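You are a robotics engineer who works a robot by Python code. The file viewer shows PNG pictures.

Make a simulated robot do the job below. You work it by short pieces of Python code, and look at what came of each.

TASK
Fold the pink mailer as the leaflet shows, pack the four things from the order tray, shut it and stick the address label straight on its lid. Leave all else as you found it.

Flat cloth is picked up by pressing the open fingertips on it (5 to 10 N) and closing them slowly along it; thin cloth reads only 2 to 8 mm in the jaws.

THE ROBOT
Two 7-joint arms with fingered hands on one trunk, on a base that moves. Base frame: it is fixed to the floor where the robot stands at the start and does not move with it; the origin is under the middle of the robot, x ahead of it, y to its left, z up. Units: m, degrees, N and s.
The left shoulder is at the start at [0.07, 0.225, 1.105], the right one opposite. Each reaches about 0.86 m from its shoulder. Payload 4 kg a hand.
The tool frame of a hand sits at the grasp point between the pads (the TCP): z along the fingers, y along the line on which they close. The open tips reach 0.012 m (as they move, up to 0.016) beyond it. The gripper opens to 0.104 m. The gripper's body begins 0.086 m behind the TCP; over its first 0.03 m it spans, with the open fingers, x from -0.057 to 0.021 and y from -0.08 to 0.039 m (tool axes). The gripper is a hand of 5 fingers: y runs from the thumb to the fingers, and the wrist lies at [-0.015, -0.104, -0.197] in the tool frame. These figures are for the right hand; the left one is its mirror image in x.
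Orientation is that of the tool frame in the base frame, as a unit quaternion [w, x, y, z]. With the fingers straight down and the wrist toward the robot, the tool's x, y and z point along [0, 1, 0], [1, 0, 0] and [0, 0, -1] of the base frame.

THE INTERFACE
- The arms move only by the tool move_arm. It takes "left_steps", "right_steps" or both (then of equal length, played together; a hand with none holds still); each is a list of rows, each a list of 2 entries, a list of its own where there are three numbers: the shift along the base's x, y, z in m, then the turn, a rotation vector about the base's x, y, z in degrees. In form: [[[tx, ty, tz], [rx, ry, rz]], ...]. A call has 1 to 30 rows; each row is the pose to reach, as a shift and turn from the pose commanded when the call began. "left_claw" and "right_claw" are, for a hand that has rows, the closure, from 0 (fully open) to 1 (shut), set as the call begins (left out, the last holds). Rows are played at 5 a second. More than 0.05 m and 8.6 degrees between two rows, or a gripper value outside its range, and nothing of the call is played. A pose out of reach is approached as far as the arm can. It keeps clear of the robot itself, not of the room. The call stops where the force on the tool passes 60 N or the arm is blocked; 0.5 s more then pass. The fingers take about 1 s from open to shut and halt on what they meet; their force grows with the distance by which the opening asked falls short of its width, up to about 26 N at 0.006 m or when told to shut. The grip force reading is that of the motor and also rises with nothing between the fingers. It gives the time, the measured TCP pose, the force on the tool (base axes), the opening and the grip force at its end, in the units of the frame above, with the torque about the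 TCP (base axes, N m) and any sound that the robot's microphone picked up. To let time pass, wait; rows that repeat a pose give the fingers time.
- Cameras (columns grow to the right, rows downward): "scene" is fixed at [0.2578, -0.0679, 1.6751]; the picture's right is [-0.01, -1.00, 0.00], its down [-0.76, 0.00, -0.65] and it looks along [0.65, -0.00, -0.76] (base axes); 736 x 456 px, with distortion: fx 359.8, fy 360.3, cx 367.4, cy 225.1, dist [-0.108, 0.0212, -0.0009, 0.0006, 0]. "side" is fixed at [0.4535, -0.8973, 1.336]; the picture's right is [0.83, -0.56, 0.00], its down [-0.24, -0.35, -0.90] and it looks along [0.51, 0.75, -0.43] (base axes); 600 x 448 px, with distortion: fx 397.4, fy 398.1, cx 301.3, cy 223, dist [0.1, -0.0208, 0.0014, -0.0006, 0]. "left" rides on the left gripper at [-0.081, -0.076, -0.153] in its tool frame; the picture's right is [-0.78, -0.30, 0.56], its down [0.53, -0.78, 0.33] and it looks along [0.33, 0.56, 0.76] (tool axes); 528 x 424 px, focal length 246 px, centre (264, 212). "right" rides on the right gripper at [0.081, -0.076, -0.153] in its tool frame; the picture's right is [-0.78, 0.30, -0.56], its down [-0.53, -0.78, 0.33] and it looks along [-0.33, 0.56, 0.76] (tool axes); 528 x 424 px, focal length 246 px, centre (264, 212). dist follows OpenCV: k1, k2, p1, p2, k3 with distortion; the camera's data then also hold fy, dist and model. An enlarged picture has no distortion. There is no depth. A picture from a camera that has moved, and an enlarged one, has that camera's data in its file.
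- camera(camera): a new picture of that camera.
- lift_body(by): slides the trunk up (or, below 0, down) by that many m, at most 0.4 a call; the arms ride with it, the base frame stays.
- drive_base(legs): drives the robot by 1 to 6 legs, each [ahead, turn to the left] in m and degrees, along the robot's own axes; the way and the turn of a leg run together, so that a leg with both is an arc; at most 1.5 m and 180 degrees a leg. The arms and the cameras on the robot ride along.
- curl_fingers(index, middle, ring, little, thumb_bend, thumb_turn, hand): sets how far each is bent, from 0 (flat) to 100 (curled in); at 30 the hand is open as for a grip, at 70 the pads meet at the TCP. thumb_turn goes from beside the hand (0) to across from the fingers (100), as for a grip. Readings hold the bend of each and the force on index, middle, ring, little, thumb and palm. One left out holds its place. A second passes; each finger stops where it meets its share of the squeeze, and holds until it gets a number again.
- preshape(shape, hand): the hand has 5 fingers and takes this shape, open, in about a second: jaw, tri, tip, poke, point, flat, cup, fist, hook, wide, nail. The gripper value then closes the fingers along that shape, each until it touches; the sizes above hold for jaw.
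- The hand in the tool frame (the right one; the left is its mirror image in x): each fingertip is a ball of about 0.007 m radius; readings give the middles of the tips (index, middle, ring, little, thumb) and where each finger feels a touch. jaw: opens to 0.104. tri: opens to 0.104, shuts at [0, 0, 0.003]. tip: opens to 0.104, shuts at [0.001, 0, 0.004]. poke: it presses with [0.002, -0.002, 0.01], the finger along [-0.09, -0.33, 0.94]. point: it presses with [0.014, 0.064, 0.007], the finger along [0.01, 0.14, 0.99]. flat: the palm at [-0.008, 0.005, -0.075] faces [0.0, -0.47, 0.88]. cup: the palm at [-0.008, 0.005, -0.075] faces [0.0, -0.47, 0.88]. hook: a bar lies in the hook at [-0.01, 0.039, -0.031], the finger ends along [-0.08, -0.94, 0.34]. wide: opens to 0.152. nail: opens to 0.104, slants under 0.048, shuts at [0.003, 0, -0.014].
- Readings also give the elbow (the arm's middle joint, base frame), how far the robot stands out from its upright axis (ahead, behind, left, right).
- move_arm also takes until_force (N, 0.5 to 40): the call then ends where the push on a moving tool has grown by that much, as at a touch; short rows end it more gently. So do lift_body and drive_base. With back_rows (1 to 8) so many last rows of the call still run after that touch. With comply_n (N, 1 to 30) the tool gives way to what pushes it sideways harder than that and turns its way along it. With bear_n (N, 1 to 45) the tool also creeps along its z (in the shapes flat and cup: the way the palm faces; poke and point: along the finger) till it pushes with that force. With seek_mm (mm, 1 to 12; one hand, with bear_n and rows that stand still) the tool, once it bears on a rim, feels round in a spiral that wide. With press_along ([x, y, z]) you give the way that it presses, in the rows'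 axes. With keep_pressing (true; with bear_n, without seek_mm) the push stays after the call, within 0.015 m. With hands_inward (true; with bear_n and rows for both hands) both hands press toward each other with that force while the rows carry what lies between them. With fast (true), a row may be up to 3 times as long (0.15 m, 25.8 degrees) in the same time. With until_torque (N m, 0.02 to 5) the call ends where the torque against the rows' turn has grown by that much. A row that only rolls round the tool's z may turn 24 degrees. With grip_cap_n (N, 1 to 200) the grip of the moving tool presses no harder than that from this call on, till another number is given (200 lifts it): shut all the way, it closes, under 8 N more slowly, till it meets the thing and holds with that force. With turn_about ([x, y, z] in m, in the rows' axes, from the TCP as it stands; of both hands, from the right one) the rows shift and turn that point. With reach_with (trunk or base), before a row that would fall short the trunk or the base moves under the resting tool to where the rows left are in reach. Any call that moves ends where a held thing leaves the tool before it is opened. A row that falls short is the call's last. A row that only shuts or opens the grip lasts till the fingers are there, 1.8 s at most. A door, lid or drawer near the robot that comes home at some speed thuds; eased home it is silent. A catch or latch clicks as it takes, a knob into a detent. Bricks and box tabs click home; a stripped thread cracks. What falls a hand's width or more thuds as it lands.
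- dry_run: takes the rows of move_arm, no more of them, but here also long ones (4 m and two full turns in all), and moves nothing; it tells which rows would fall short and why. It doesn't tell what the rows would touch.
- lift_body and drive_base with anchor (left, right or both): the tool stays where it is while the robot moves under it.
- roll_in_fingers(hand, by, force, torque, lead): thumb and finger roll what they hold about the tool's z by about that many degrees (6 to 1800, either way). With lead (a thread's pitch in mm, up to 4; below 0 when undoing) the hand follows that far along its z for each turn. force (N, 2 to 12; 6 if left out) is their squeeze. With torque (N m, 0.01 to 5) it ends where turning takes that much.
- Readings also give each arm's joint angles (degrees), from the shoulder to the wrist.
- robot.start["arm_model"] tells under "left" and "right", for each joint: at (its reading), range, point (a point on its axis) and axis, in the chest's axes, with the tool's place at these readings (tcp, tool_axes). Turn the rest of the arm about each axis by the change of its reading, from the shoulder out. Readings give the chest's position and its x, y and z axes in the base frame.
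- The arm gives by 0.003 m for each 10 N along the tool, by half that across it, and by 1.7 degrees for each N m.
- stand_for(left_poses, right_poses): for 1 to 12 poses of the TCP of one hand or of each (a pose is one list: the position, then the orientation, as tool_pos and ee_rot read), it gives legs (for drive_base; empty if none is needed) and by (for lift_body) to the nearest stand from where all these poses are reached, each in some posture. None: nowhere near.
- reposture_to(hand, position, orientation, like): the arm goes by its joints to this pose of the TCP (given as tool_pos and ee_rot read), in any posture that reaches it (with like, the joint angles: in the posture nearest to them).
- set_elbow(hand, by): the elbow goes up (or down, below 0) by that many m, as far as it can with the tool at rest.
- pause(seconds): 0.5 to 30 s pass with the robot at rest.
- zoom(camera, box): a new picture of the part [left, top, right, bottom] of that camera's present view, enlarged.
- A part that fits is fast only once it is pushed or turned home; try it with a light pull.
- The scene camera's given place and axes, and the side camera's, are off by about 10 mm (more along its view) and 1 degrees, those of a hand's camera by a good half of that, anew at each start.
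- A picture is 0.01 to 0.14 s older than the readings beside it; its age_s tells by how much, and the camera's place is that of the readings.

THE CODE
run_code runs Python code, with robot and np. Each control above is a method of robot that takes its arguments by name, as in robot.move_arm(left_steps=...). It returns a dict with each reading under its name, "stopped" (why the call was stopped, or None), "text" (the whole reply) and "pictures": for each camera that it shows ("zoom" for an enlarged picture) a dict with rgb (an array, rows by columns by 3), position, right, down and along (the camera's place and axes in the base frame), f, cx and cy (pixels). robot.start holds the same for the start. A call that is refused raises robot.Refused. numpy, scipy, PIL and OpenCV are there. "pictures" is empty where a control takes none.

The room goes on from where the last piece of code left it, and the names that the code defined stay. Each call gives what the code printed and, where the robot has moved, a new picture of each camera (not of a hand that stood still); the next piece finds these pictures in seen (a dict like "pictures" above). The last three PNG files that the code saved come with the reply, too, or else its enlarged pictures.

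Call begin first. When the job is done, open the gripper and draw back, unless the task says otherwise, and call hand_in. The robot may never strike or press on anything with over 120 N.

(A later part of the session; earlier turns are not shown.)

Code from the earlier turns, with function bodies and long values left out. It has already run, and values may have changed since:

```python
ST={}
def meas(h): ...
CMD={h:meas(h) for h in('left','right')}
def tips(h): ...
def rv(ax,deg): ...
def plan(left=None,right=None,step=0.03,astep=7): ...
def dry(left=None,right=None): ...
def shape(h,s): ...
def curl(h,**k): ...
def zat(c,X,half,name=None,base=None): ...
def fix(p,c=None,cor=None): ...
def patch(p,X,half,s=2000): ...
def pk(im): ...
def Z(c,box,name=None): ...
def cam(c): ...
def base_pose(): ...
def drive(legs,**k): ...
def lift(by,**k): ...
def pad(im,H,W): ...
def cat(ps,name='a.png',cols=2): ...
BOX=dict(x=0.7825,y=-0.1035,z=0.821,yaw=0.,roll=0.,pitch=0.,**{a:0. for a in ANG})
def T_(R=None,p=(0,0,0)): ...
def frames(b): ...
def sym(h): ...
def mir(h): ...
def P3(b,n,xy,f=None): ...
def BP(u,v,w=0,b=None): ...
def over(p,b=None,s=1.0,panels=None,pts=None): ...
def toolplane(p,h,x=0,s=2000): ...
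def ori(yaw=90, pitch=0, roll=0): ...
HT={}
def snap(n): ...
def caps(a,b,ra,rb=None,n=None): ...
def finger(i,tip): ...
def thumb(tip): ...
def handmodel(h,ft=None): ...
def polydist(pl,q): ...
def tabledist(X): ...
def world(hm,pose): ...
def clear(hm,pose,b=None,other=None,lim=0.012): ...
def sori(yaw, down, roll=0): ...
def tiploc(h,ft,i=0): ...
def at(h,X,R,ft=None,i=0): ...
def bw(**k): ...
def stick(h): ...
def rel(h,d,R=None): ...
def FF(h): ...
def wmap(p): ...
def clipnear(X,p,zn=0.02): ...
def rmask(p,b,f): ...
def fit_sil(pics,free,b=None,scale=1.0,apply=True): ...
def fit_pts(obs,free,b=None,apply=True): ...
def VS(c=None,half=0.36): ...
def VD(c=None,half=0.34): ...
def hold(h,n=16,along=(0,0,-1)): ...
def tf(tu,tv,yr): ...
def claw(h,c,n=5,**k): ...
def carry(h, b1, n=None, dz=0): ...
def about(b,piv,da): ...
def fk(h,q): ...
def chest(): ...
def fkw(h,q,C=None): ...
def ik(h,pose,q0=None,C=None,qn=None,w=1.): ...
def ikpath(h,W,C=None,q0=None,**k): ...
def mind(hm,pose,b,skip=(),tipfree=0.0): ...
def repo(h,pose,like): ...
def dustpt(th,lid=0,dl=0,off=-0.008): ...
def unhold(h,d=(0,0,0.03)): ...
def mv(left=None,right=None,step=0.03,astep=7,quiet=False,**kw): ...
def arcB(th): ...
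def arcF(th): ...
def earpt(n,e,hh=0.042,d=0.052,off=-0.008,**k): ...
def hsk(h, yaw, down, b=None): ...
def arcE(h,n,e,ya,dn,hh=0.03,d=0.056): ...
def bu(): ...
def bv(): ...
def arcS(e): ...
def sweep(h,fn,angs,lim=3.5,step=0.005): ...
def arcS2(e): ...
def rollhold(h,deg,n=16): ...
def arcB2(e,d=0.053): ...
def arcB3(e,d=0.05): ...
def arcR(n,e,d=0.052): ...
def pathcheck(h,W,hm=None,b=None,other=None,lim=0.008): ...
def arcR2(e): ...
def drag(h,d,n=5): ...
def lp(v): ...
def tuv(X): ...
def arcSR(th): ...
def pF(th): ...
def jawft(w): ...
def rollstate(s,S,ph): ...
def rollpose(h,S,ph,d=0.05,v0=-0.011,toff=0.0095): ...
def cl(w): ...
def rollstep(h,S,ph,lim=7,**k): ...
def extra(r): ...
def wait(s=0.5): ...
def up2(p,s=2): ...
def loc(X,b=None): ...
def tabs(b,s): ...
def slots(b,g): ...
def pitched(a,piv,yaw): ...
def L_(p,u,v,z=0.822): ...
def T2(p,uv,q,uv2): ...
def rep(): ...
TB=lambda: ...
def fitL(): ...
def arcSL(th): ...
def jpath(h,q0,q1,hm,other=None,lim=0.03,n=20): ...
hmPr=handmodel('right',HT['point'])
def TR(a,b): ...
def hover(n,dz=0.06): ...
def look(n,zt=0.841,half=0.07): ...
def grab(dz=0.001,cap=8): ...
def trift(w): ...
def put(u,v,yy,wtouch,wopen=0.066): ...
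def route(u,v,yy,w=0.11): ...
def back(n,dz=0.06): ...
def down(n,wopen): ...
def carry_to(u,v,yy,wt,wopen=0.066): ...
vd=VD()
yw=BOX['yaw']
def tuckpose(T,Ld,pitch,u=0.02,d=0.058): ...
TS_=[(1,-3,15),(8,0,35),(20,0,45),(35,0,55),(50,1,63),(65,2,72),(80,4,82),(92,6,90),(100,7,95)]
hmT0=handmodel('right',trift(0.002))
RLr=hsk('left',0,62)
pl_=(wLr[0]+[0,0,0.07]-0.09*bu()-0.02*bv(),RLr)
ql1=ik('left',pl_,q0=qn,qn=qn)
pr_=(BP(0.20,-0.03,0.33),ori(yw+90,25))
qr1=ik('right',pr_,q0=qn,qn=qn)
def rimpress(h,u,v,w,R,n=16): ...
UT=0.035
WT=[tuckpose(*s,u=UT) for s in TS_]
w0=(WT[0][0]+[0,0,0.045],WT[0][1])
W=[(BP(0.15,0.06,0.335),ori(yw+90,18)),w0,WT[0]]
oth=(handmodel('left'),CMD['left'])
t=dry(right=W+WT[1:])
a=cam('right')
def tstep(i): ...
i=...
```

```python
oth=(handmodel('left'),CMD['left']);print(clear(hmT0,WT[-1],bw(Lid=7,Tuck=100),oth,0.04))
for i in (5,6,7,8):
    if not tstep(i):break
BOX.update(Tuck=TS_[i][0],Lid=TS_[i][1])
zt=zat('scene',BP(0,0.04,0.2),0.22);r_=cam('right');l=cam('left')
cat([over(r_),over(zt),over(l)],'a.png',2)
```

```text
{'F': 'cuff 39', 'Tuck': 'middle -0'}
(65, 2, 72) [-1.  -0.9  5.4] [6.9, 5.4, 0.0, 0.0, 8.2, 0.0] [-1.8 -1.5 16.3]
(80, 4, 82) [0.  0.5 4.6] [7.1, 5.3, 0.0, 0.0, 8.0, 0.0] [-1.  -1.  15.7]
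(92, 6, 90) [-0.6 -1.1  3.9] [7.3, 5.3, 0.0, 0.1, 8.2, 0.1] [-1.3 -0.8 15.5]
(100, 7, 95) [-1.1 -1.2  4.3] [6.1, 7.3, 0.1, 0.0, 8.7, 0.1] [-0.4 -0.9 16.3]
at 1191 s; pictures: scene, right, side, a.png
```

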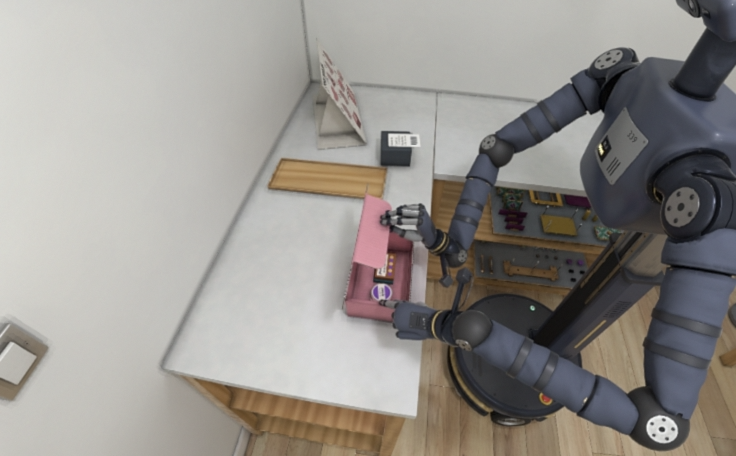

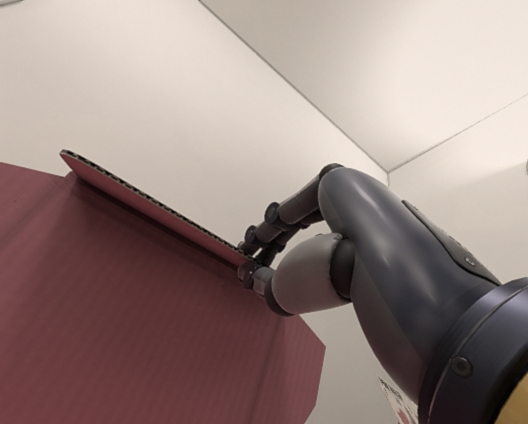

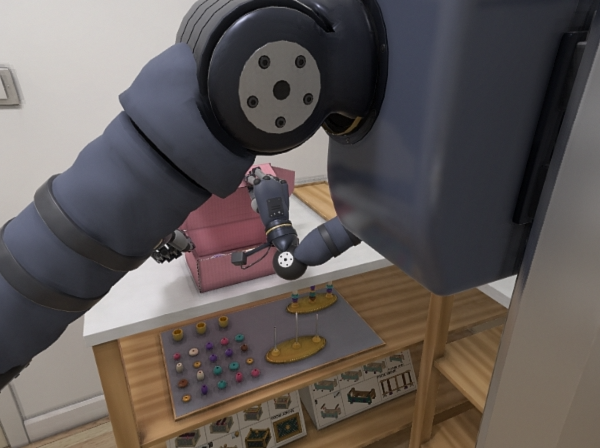

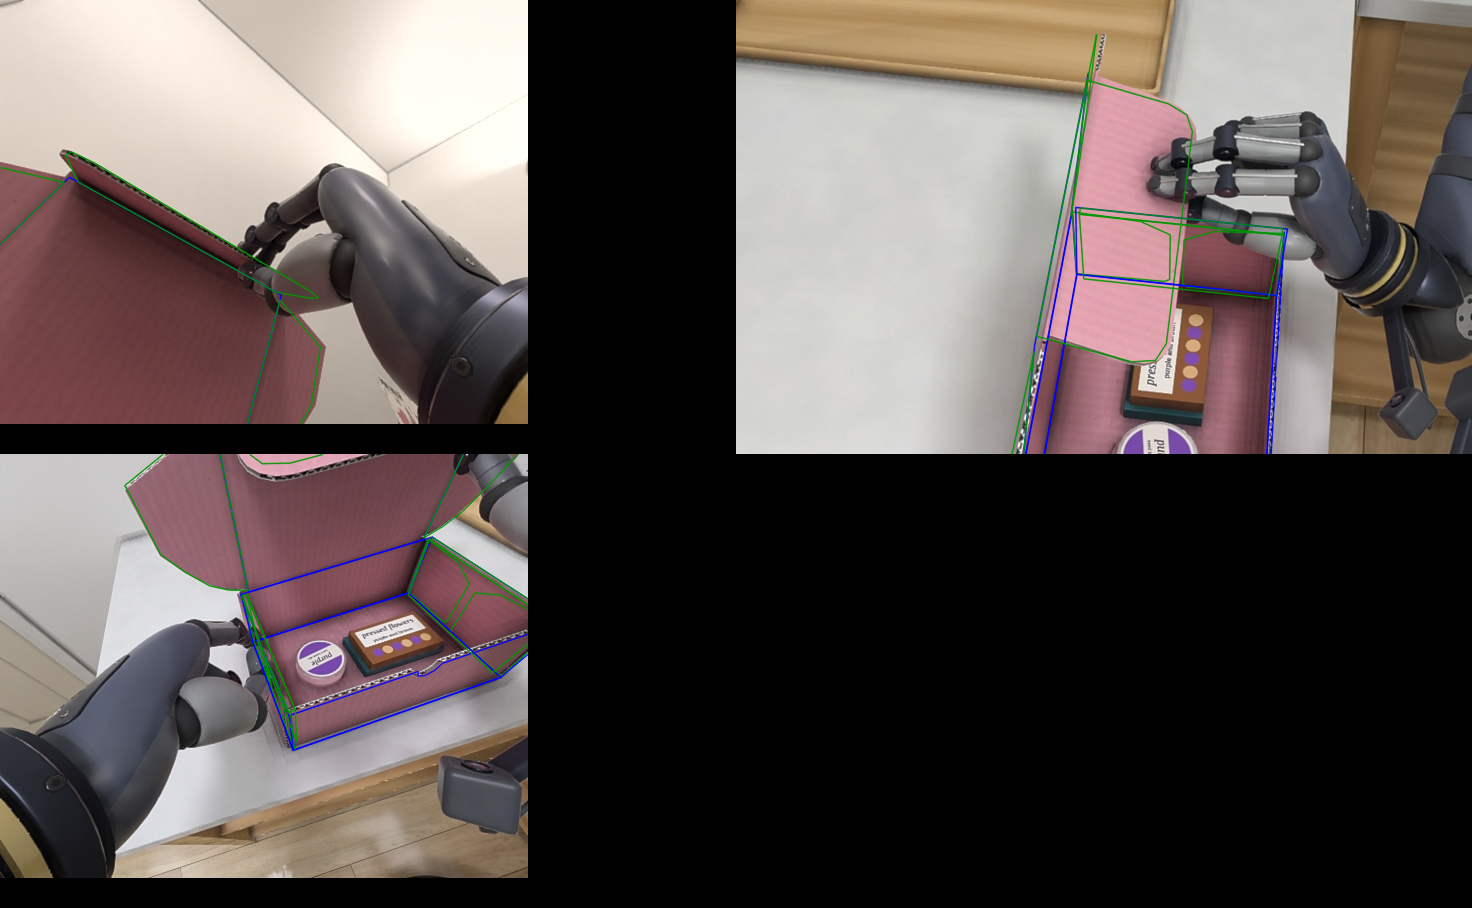

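```python
w=tuckpose(68,0,72,u=UT)
mv(right=[tuckpose(85,3,84,u=UT),w],step=0.006,astep=3,quiet=True);wait();print(FF('right'))
claw('right',cl(0.05),5,grip_cap_n=200);wait();print(ST['right_finger forces'])
w2=(w[0]-w[1].apply([0,0,0.06]),w[1])
mv(right=w2,step=0.015);wait()
BOX.update(Tuck=66,Lid=0)
zt=zat('scene',BP(0,0.04,0.17),0.26);r_=cam('right');l=cam('left')
fit_sil([zt,r_],['Lid','Tuck','DR','DL'],scale=0.6)
cat([over(r_),over(zt),over(l)],'a.png',2)
```

```text
[-1.1  0.2  0.8]
[0.0, 0.1, 0.0, 0.0, 0.0, 0.1]
right pos [ 0.8335 -0.1463  1.0894] err [ 2.6 -0.7 -0.3] aerr 0.1 F [0.1, -0.1, 0.4] w 0.0494 ff [0.1, 0.0, 0.0, 0.0, 0.1, 0.0] q [48.6, 9.1, -93.2, 96.6, -60.8, -91.1, 93.8]
fit {'Lid': -1.0, 'Tuck': 66.8, 'DR': 0.5, 'DL': 0.5}
at 1198 s; pictures: scene, right, side, a.png
```

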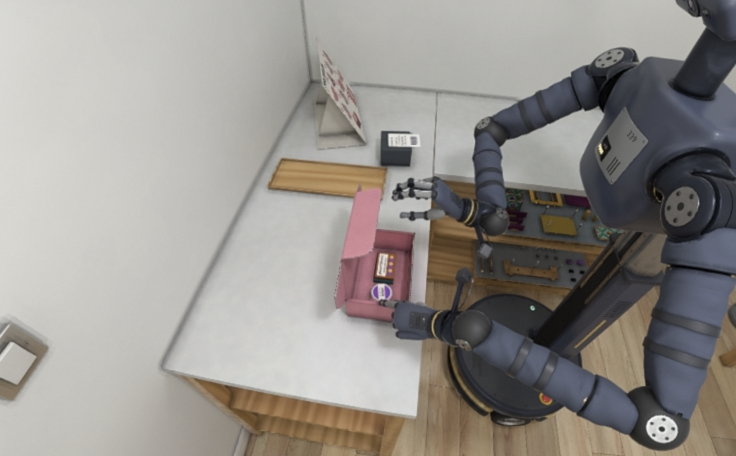

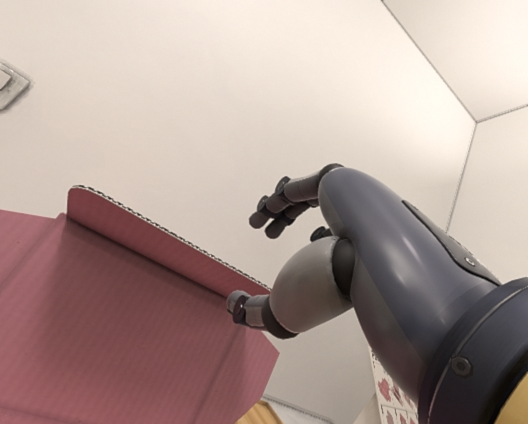

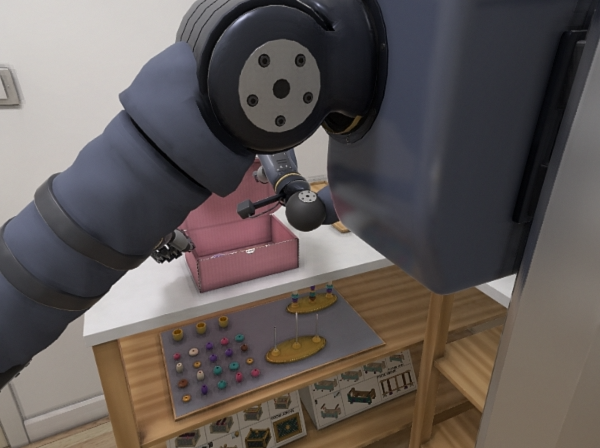

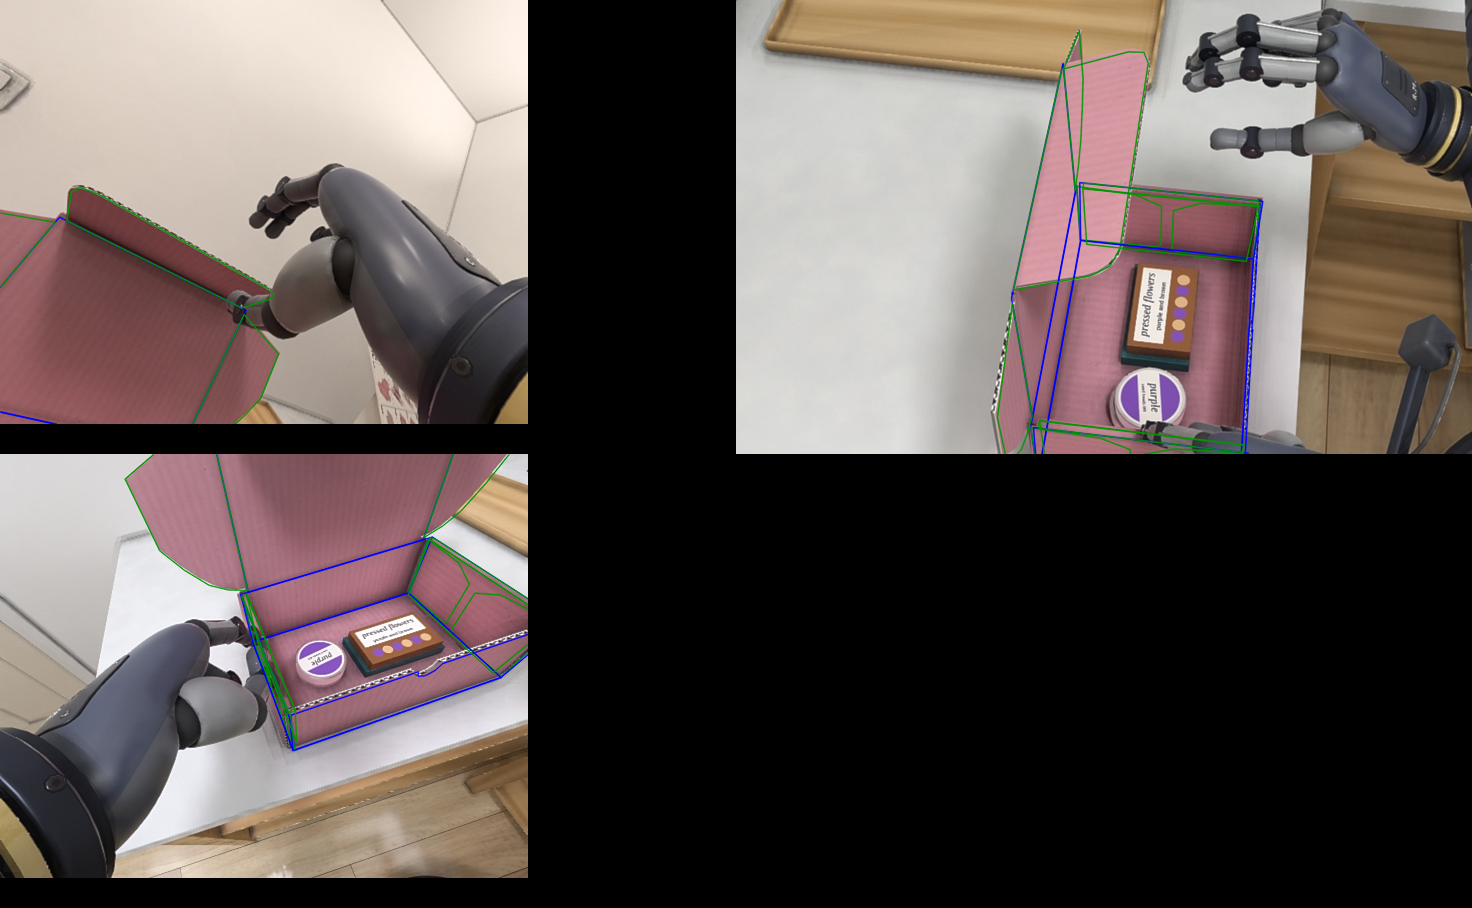

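```python
def flappose(h,ph,s=0.085,d=0.052,Ld=0,dn=25,off=-0.008):
    n='DR' if h=='right' else 'DL';g=-1 if h=='right' else 1
    X=P3(bw(Lid=Ld,**{n:ph}),n,[g*s,d,off])[0]
    return at(h,X,hsk(h,np.interp(ph,[0,50,128],[-18,-5,15]),dn),HT['point'])
PH=[-12,0,20,40,60,80,95,110,120,128]
WF=[flappose('right',p) for p in PH]
qn=np.array([35,45,-55,100,20,-50,60.])
qF=ikpath('right',WF,q0=qn,qn=qn)
oth=(handmodel('left'),CMD['left'])
for p,w in zip(PH,WF): print(p,clear(hmPr,w,bw(Lid=0,DR=max(p,0)),oth,lim=0.012))
for p,L_1,ph in ((20,12,5),(40,20,18),(60,18,45),(80,10,75)): print(p,clear(hmPr,flappose('right',p),bw(Lid=L_1,DR=ph),oth,lim=0.012))
pre=(WF[0][0]+0.07*bu()+0.005*bv(),WF[0][1])
mid=(BP(0.27,-0.10,0.22),ori(yw+120,50))
print(dry(right=[mid,pre]+WF))
```

```text
right [ 44.  28. -47.  58. 120. -50. -10.] err 0.0 margin 44 elbow [ 1.22 -0.47  1.1 ]
right [ 40.  28. -41.  62. 113. -52.  -7.] err 0.0 margin 51 elbow [ 1.22 -0.48  1.08]
right [ 33.  31. -39.  75. 106. -44.   2.] err 0.0 margin 54 elbow [ 1.23 -0.52  1.07]
right [ 29.  34. -41.  85.  99. -33.  13.] err 0.0 margin 57 elbow [ 1.25 -0.54  1.07]
right [ 28.  38. -48.  93.  86. -22.  31.] err 0.0 margin 51 elbow [ 1.26 -0.55  1.07]
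right [ 31.  39. -57.  98.  49. -15.  72.] err 0.0 margin 46 elbow [ 1.27 -0.54  1.08]
right [ 30.  37. -58. 100.  24. -18.  96.] err 0.0 margin 44 elbow [ 1.26 -0.54  1.07]
right [ 28.  33. -57. 102.  10. -23. 108.] err 0.0 margin 42 elbow [ 1.24 -0.54  1.06]
right [ 28.  31. -58. 102.   2. -27. 114.] err 0.0 margin 42 elbow [ 1.23 -0.54  1.05]
right [ 28.  29. -59. 101.  -3. -29. 119.] err 0.0 margin 43 elbow [ 1.22 -0.53  1.05]
-12 {'DR': 'thumb 5'}
0 {'DR': 'index 0'}
20 {'DR': 'index 0'}
40 {'DR': 'index 0'}
60 {'DR': 'index 0'}
80 {'DR': 'index -0'}
95 {'DR': 'index -0'}
110 {'DR': 'index 0'}
120 {'DR': 'index -0'}
128 {'DR': 'index 0'}
20 {'DR': 'index 4'}
40 {'DR': 'thumb -1'}
60 {'DR': 'thumb 3'}
80 {'DR': 'index -1'}
every row is in reach
right fingertips at the last pose, as now bent (base frame): [[0.872, -0.115, 0.978], [0.879, -0.118, 0.963], [0.92, -0.178, 0.973], [0.93, -0.183, 0.966], [0.852, -0.177, 0.971]]
at 1198 s; pictures: scene, side
```

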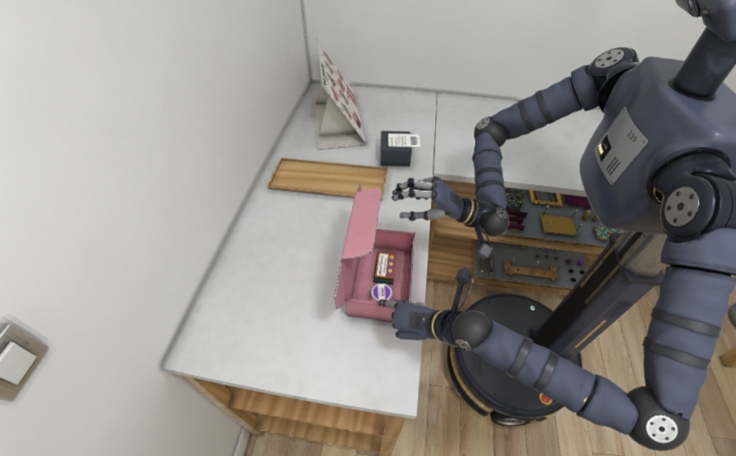

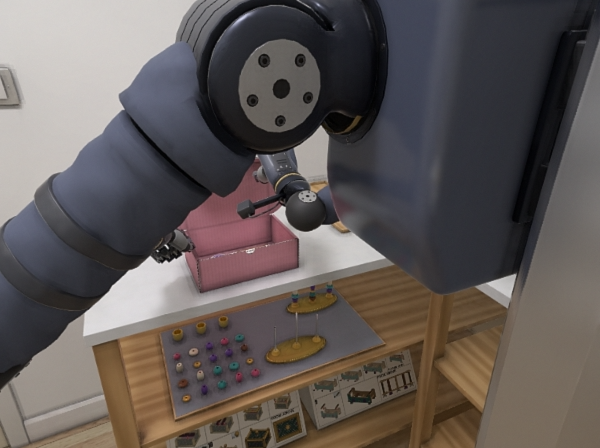

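```python
mid=(BP(0.27,-0.10,0.22),ori(yw+120,50))
pathcheck('right',[mid],other=oth,lim=0.02)
mv(right=mid,step=0.03)
shape('right','point');print(ST['right_fingertips'],ST['right_bend'])
curl('right',thumb_bend=85,thumb_turn=70);wait();print(ST['right_fingertips'],ST['right_bend'],ST['right_finger forces'])
```

```text
right path {}
right pos [ 1.0536 -0.2503  1.0398] err [-0.6 -2.7 -1.2] aerr 0.2 F [0.4, 0.1, -1.5] w 0.0494 ff [0.0, 0.0, 0.0, 0.1, 0.0, 0.0] q [56.6, 71.9, -101.1, 127.4, -65.1, -40.3, 127.1]
[[0.0136, 0.0634, -0.0017], [-0.01, -0.008, -0.0522], [-0.0247, -0.0099, -0.057], [-0.037, -0.0099, -0.0618], [0.0194, 0.0318, -0.0256]] [28.0, 97.0, 97.0, 96.0, 100.0, 58.0]
[[0.014, 0.0626, -0.0008], [-0.0103, -0.0071, -0.0573], [-0.0257, -0.0095, -0.0629], [-0.037, -0.01, -0.067], [0.0305, 0.0191, -0.0164]] [29.0, 100.0, 100.0, 100.0, 91.0, 78.0] [0.1, 0.1, 0.1, 0.0, 0.1, 0.1]
at 1204 s; pictures: scene, right, left, side
```

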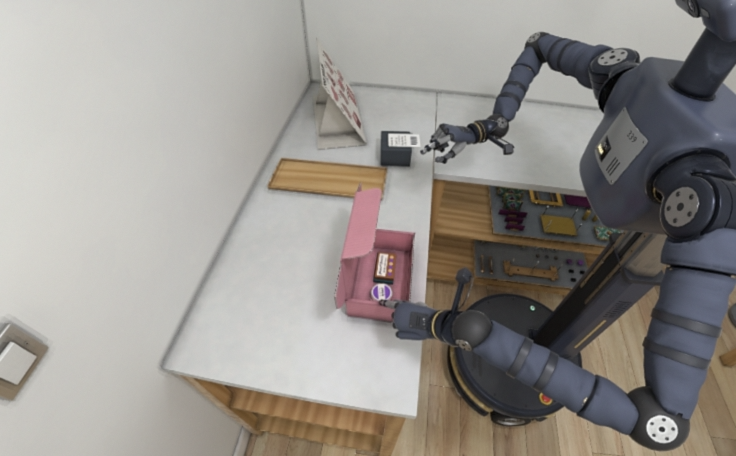

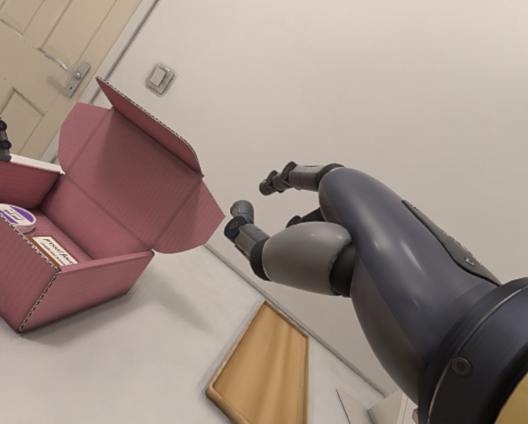

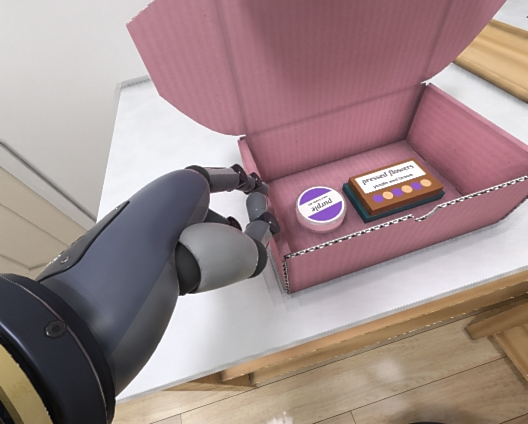

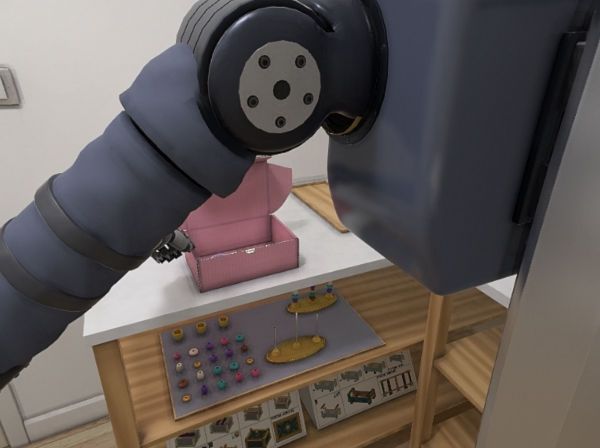

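```python
for tb,tt in ((100,100),(100,25),(60,0),(100,0)):
    curl('right',thumb_bend=tb,thumb_turn=tt);wait();print(tb,tt,ST['right_fingertips'][4],ST['right_bend'],ST['right_finger forces'])
```

```text
100 100 [0.011, 0.0366, -0.0343] [29.0, 100.0, 100.0, 100.0, 100.0, 93.0] [0.1, 0.0, 0.0, 0.0, 0.1, 0.1]
100 25 [0.0231, 0.0357, -0.0345] [29.0, 100.0, 100.0, 100.0, 100.0, 82.0] [0.0, 0.1, 0.0, 0.1, 0.0, 0.1]
60 0 [0.0672, -0.0139, -0.0205] [29.0, 100.0, 100.0, 100.0, 40.0, 48.0] [0.0, 0.0, 0.1, 0.0, 0.0, 0.1]
100 0 [0.033, 0.0368, -0.0403] [29.0, 100.0, 100.0, 100.0, 100.0, 68.0] [0.1, 0.1, 0.0, 0.1, 0.0, 0.0]
at 1210 s; pictures: scene, left, side
```

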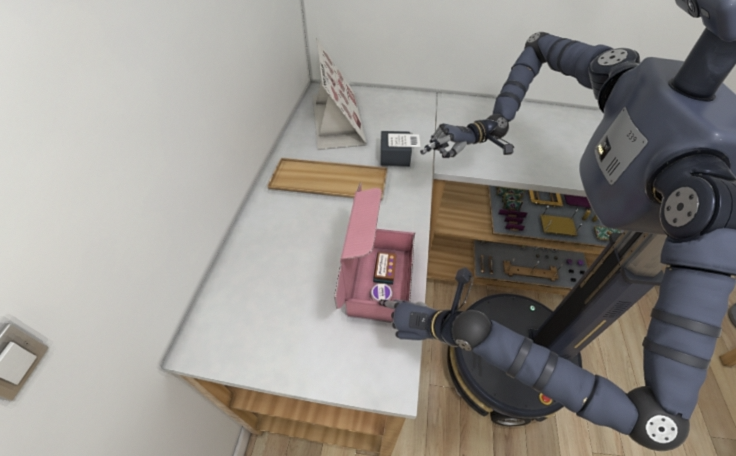

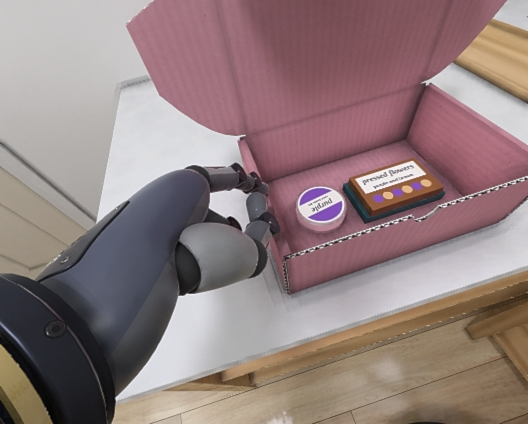

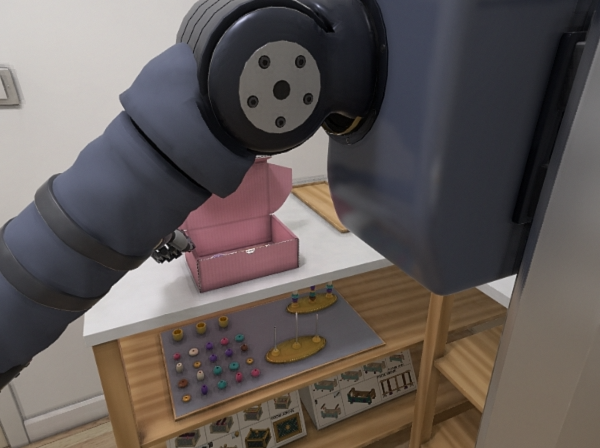

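```python
curl('right',thumb_bend=100,thumb_turn=100);wait()
fp=lambda p,h='right':flappose(h,p,dn=32,d=0.053)
w0=fp(-12);pre=(w0[0]+0.07*bu()+0.005*bv(),w0[1])
pathcheck('right',[pre,w0],other=oth,lim=0.015)
t=dry(right=[pre]+[fp(p) for p in PH]);print(t[:200]);assert t.startswith('every')
mv(right=pre,step=0.025,astep=6);mv(right=w0,step=0.012)
sweep('right',fp,[0,20,40,60,80],lim=4)
BOX.update(DR=75,Lid=8)
zt=zat('scene',BP(0.02,0.03,0.13),0.28);r_=cam('right');l=cam('left');vd=VD()
print(FF('left'))
cat([over(r_),over(zt),over(l),over(vd)],'a.png',2)
```

```text
right path {'DR': (9.0, 'thumb', '20/20')}
every row is in reach
right fingertips at the last pose, as now bent (base frame): [[0.885, -0.088, 0.985], [0.914, -0.176, 0.995], [0.925, -0.183, 0.984], [0.934, -0.188, 0.977], [0.902, -0.124, 1.00
right pos [ 1.0584 -0.0996  0.9712] err [ 0.2 -0.8  0.2] aerr 0.1 F [1.2, 0.4, -0.5] w 0.0281 ff [0.0, 0.0, 0.0, 0.0, 0.0, 0.1] q [57.4, 39.2, -74.0, 57.3, -36.5, 46.3, 158.5]
right pos [ 0.9883 -0.0935  0.9719] err [0.1 0.8 0.9] aerr 0.1 F [-0.1, 1.2, 0.3] w 0.0281 ff [0.0, 0.0, 0.1, 0.1, 0.0, 0.0] q [58.6, 35.4, -77.9, 63.1, -39.2, 37.0, 164.2]
0 [0.3 0.8 0. ] 0.5 | 20 [ 0.4  1.2 -1.2] 0.5 | 40 [1.6 2.4 0.4] 1.9 | 60 [3.8 1.7 1.5] 3.9 | STOPPED stopped in row 3 (right hand): the held thing left the tool; the commanded pose is now the measured one
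right pos [ 0.944  -0.1526  0.9724] err [0. 0. 0.] aerr 0.0 F [3.3, 2.5, 0.7] w 0.0322 ff [4.4, 0.1, 0.0, 0.0, 1.6, 0.0] q [63.6, 45.7, -98.0, 97.3, -10.9, -8.5, 150.7]
Traceback (most recent call last):
  File "code161", line 8, in <module>
    sweep('right',fp,[0,20,40,60,80],lim=4)
    ~~~~~^^^^^^^^^^^^^^^^^^^^^^^^^^^^^^^^^^
  File "code52", line 8, in sweep
    mv(**{h:fn(a)},step=step,astep=3,quiet=True);wait();f=ST[h+'_finger forces'];print(a,FF(h),f[0],end=' | ')
    ~~^^^^^^^^^^^^^^^^^^^^^^^^^^^^^^^^^^^^^^^^^^
  File "code38", line 18, in mv
    raise RuntimeError('move ended early')
RuntimeError: move ended early
at 1225 s; pictures: scene, right, side
```

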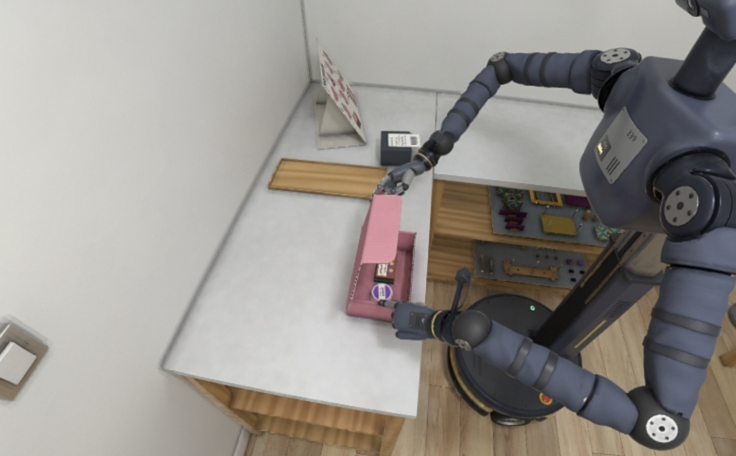

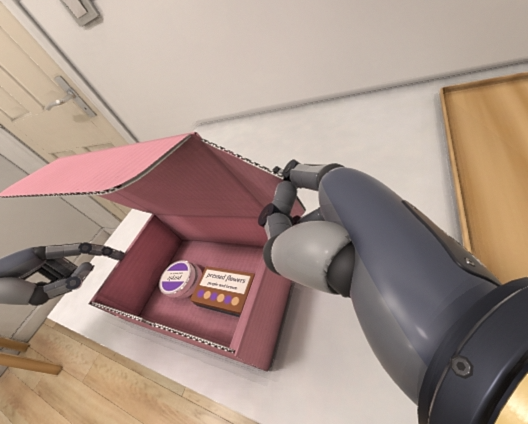

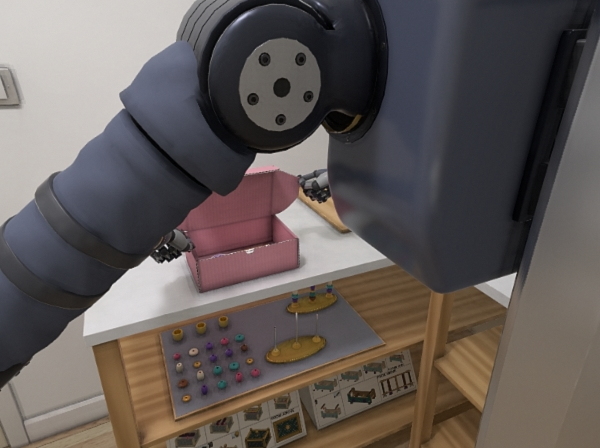

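```python
BOX.update(DR=20,Lid=24)
zt=zat('scene',BP(0.02,0.02,0.13),0.28);r_=cam('right');l=cam('left');vd=VD()
fit_sil([zt,r_,vd,l],['Lid','DR','Tuck','DL'],scale=0.6)
print(FF('left'),FF('right'),loc(tips('right')[0]),ST['right_touch'])
cat([over(r_),over(zt),over(l),over(vd)],'a.png',2)
```

```text
fit {'Lid': 15.0, 'DR': 23.3, 'Tuck': 65.0, 'DL': -0.1}
[-2.2 -1.8 15.6] [3.3 2.5 0.7] [0.1428 0.0474 0.1651] [[0.0135, 0.0635, -0.0002], None, None, None, [0.0155, 0.0438, -0.0363]]
at 1225 s; pictures: a.png
```

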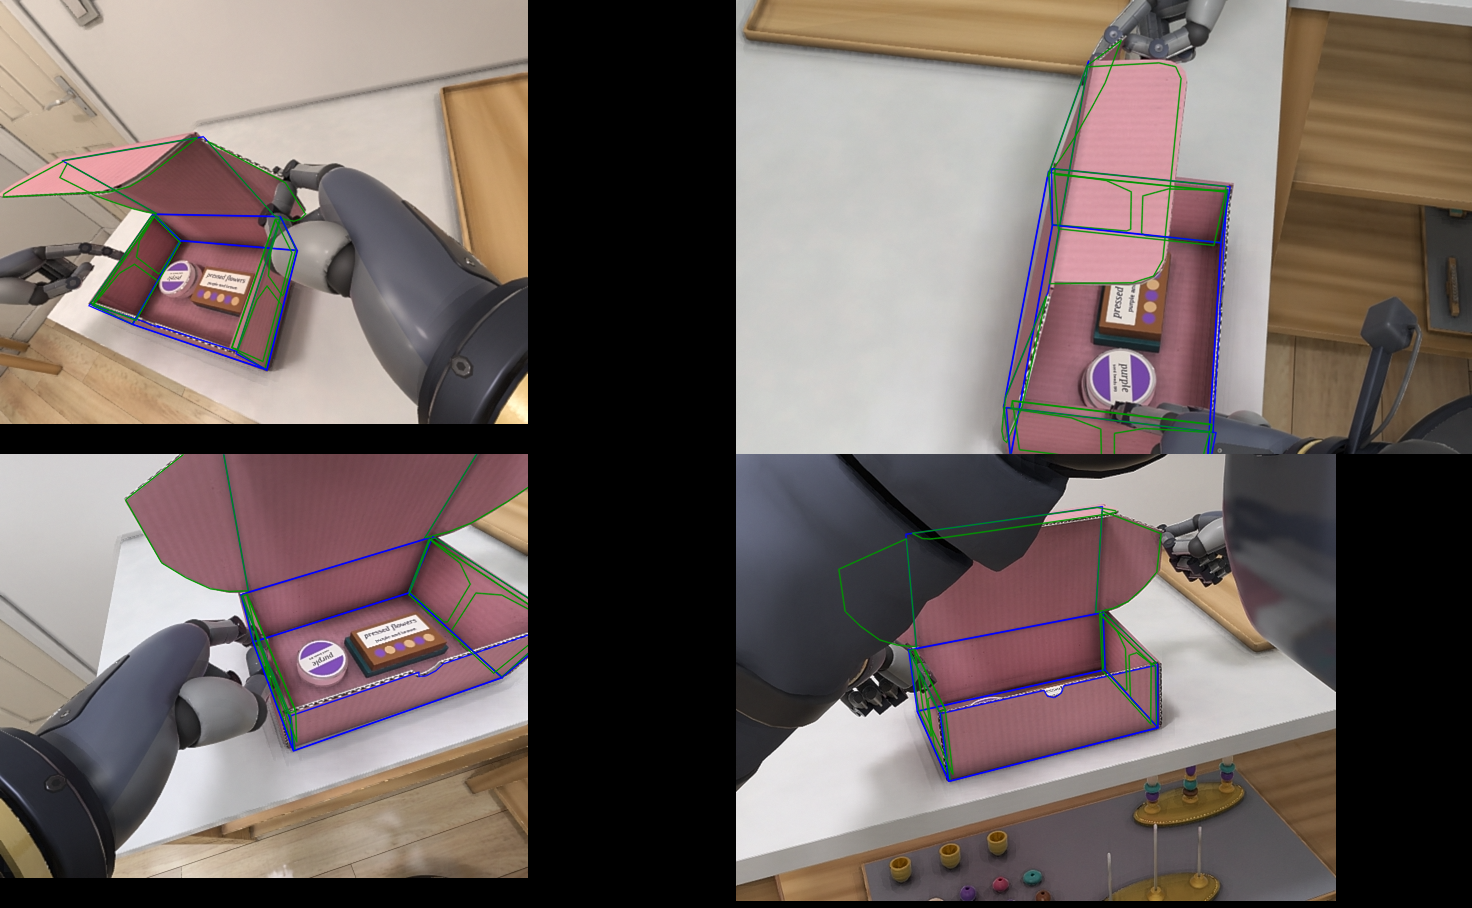

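```python
def Llean(p): return np.interp(p,[0,10,20,35,50,65,80,95,110,128],[2,7,12,17,16,13,9,4,-2,-7])
def fp(p,h='right'): return flappose(h,p,s=0.069,d=0.057,Ld=Llean(p),dn=32)
hmR=handmodel('right')
for p in (10,35,65,95,128): print(p,clear(hmR,fp(p),bw(Lid=Llean(p),DR=p),oth,lim=0.012))
W=[(CMD['right'][0]+0.025*bu()+0.008*bv(),CMD['right'][1]),fp(5)]
t=dry(right=W+[fp(p) for p in (20,35,50,65,80,95,110,128)]);print(t[:200]);assert t.startswith('every')
mv(right=W,step=0.005,astep=3);wait()
sweep('right',fp,[12,22,35,50,65],lim=5)
BOX.update(DR=62,Lid=13)
zt=zat('scene',BP(0.02,0.02,0.13),0.28);r_=cam('right');l=cam('left');vd=VD()
fit_sil([zt,r_,vd,l],['Lid','DR'],scale=0.6)
print(FF('left'),ST['right_joint angles'])
cat([over(r_),over(zt),over(l),over(vd)],'a.png',2)
```

```text
10 {'DR': 'index 5'}
35 {'DR': 'index 5'}
65 {'DR': 'index 4'}
95 {'DR': 'index 2'}
128 {'DR': 'index -0'}
every row is in reach
right fingertips at the last pose, as now bent (base frame): [[0.884, -0.08, 0.975], [0.911, -0.172, 0.984], [0.922, -0.179, 0.975], [0.931, -0.183, 0.966], [0.901, -0.121, 0.996
STOPPED stopped in row 2 (right hand): the held thing left the tool; the commanded pose is now the measured one
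right pos [ 0.9453 -0.1523  0.9717] err [0. 0. 0.] aerr 0.0 F [1.9, 1.3, 0.7] w 0.0306 ff [3.0, 0.1, 0.1, 0.0, 0.5, 0.0] q [63.6, 45.9, -97.8, 97.3, -10.6, -8.4, 150.5]
Traceback (most recent call last):
  File "code163", line 8, in <module>
    mv(right=W,step=0.005,astep=3);wait()
    ~~^^^^^^^^^^^^^^^^^^^^^^^^^^^^
  File "code38", line 18, in mv
    raise RuntimeError('move ended early')
RuntimeError: move ended early
at 1226 s; pictures: scene, left, side
```

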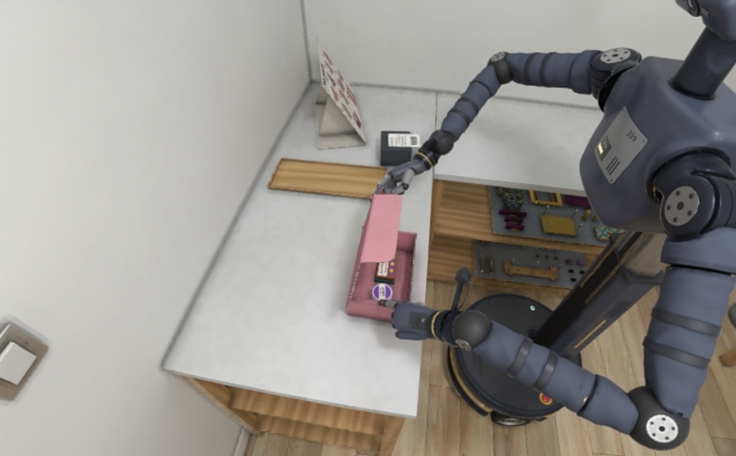

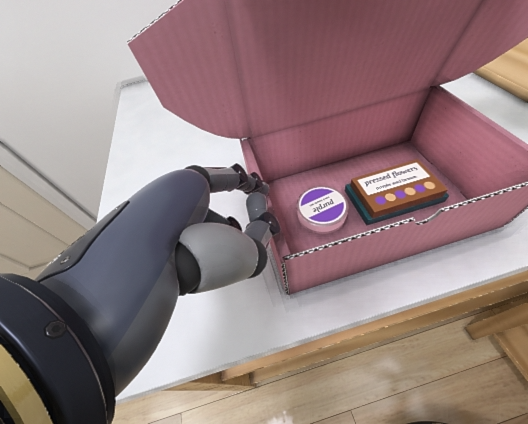

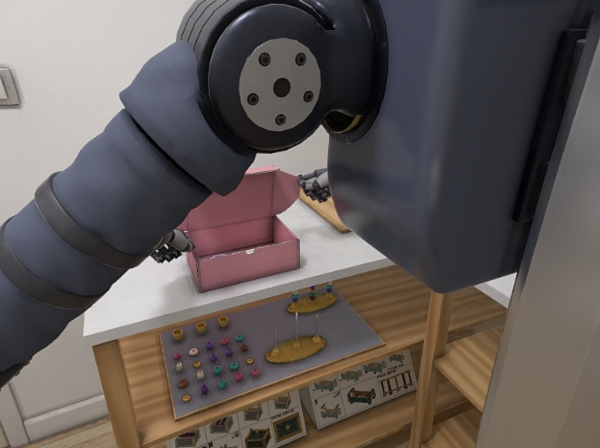

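```python
def mvt(h,w,tries=4,**k):
    for i in range(tries):
        try: return mv(**{h:w},**k)
        except RuntimeError:
            if 'held thing left' not in str(ST['stopped']): raise
    raise RuntimeError('too many')
for w in W: mvt('right',w,step=0.005,astep=3,quiet=True)
wait();print(ST['right_fingertips'],ST['right_finger forces'])
sweep('right',fp,[12,22,35,50,65],lim=5)
BOX.update(DR=62,Lid=13)
zt=zat('scene',BP(0.02,0.02,0.13),0.28);r_=cam('right');l=cam('left');vd=VD()
fit_sil([zt,r_,vd,l],['Lid','DR'],scale=0.6)
print(FF('left'),ST['right_joint angles'])
cat([over(r_),over(zt),over(l),over(vd)],'a.png',2)
```

```text
STOPPED stopped in row 3 (right hand): the held thing left the tool; the commanded pose is now the measured one
right pos [ 0.9488 -0.1528  0.9729] err [0. 0. 0.] aerr 0.0 F [2.1, 0.1, 1.6] w 0.0299 ff [2.2, 0.0, 0.0, 0.1, 0.5, 0.1] q [63.5, 46.3, -97.5, 97.0, -10.3, -7.6, 150.1]
STOPPED stopped in row 3 (right hand): the held thing left the tool; the commanded pose is now the measured one
right pos [ 0.9518 -0.1504  0.9735] err [0. 0. 0.] aerr 0.0 F [1.9, 1.5, 0.6] w 0.0296 ff [1.9, 0.0, 0.0, 0.1, 0.0, 0.0] q [63.5, 46.5, -97.5, 96.6, -10.0, -7.0, 149.8]
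[[0.0145, 0.0631, -0.0006], [-0.0103, -0.0071, -0.0573], [-0.0254, -0.0087, -0.0631], [-0.037, -0.01, -0.067], [0.0116, 0.036, -0.0338]] [0.0, 0.0, 0.0, 0.1, 0.0, 0.0]
12 [ 0.3 -0.2 -0.8] 0.1 | 22 [0.4 1.7 0.8] 1.2 | 35 [0.7 2.4 1.8] 2.2 | 50 [2.5 0.8 1.5] 2.5 | 65 [ 2.   0.8 -0.5] 2.4 | 
fit {'Lid': 12.7, 'DR': 55.1}
[-0.6 -1.6 15.9] [54.2, 46.4, -90.9, 97.5, -6.7, -7.4, 139.7]
at 1240 s; pictures: scene, right, side, a.png
```

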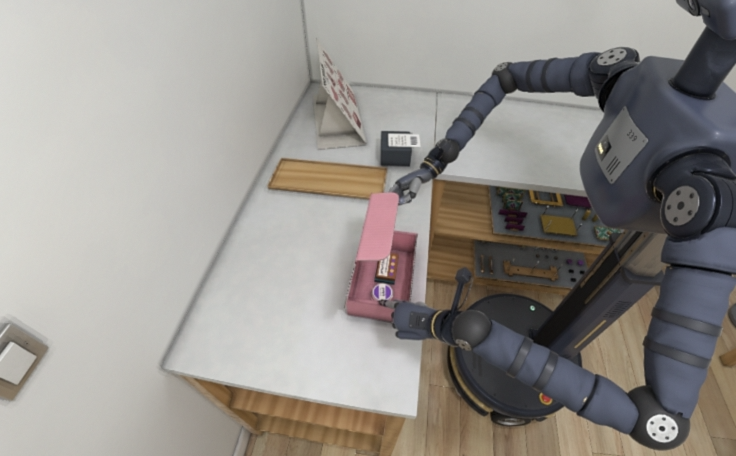

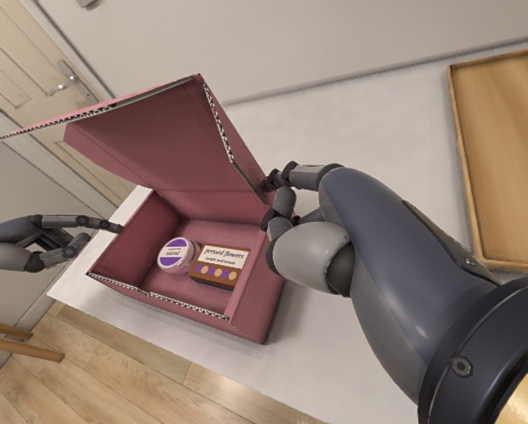

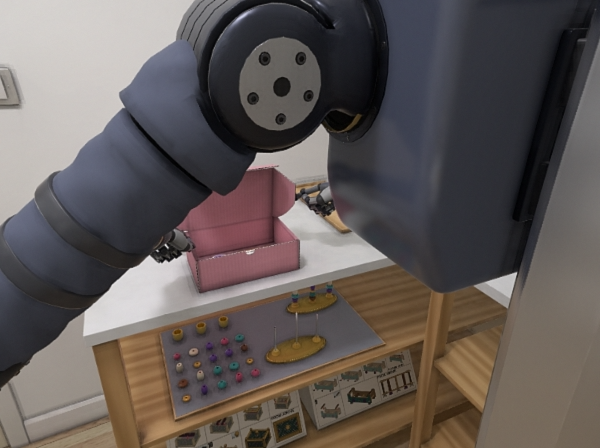

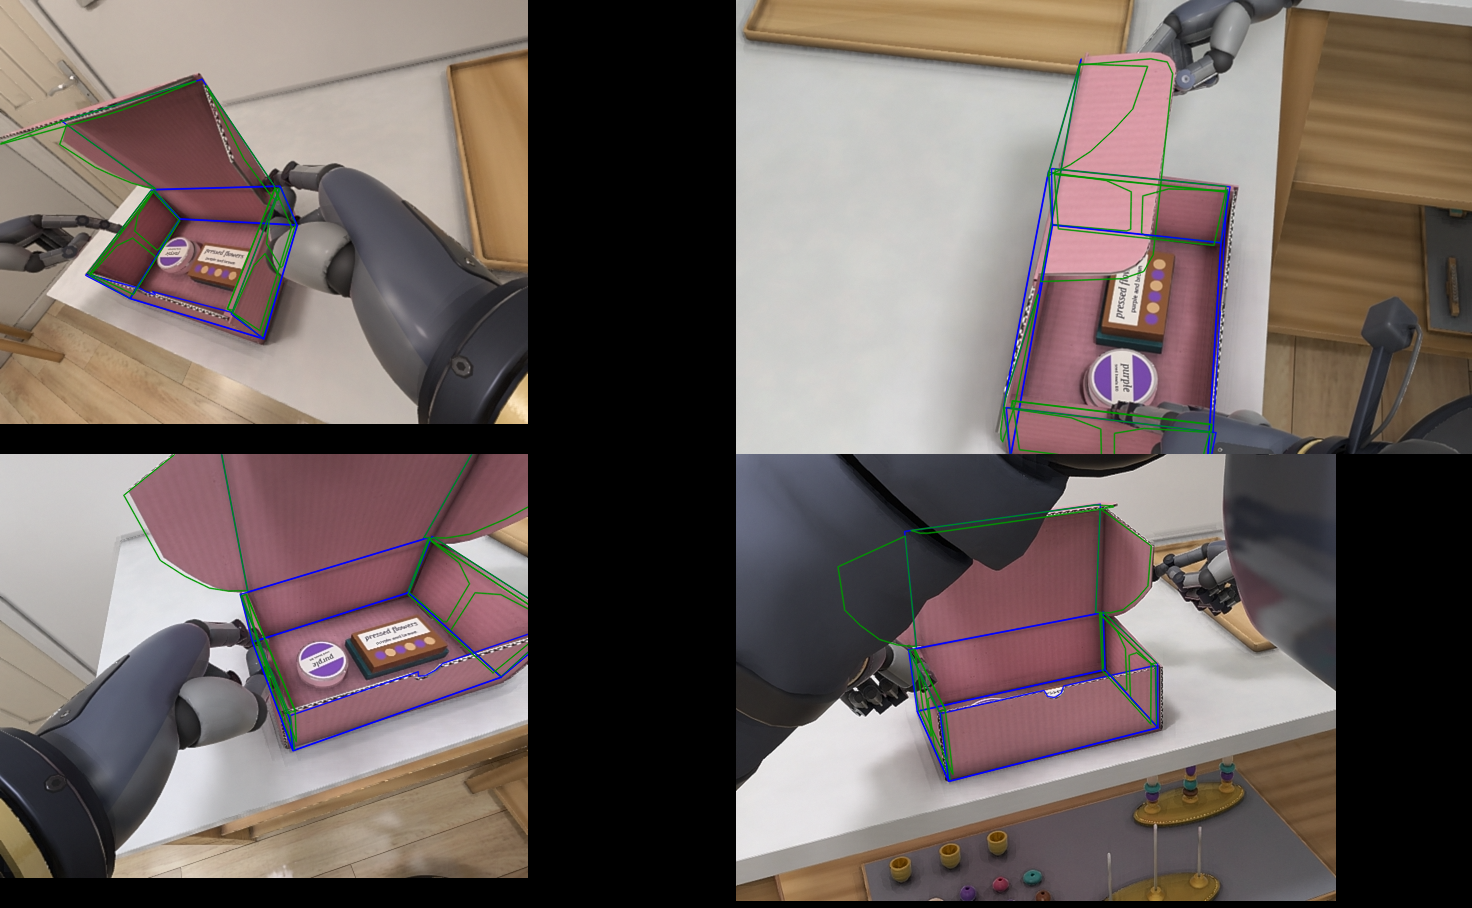

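```python
def fitall(free,scale=0.5,show=True):
    zt=zat('scene',BP(0.0,0.02,0.11),0.30);r_=cam('right');l=cam('left');vd=VD()
    fit_sil([zt,r_,vd,l],free,scale=scale)
    if show: cat([over(r_),over(zt),over(l),over(vd)],'a.png',2)
    return zt,r_,l,vd
fitall(['yaw','x','y','Lid','DR'],show=False)
sweep('right',fp,[80,95,110,120,128],lim=5.5)
BOX.update(DR=122,Lid=-5)
zt,r_,l,vd=fitall(['yaw','x','y','Lid','DR'])
```

```text
fit {'yaw': np.float64(-9.9), 'x': 0.8003, 'y': -0.116, 'Lid': 10.7, 'DR': 57.1}
80 [ 2.7  1.4 -0.1] 2.1 | 95 [2.6 0.7 0.1] 2.0 | 110 [ 1.6 -0.3  0.5] 1.9 | 120 [ 3.  -0.8 -0.4] 2.0 | 128 [ 2.1 -0.9 -0.3] 1.9 | 
fit {'yaw': np.float64(-10.2), 'x': 0.8005, 'y': -0.114, 'Lid': -5.1, 'DR': 132.5}
at 1249 s; pictures: scene, right, side, a.png
```

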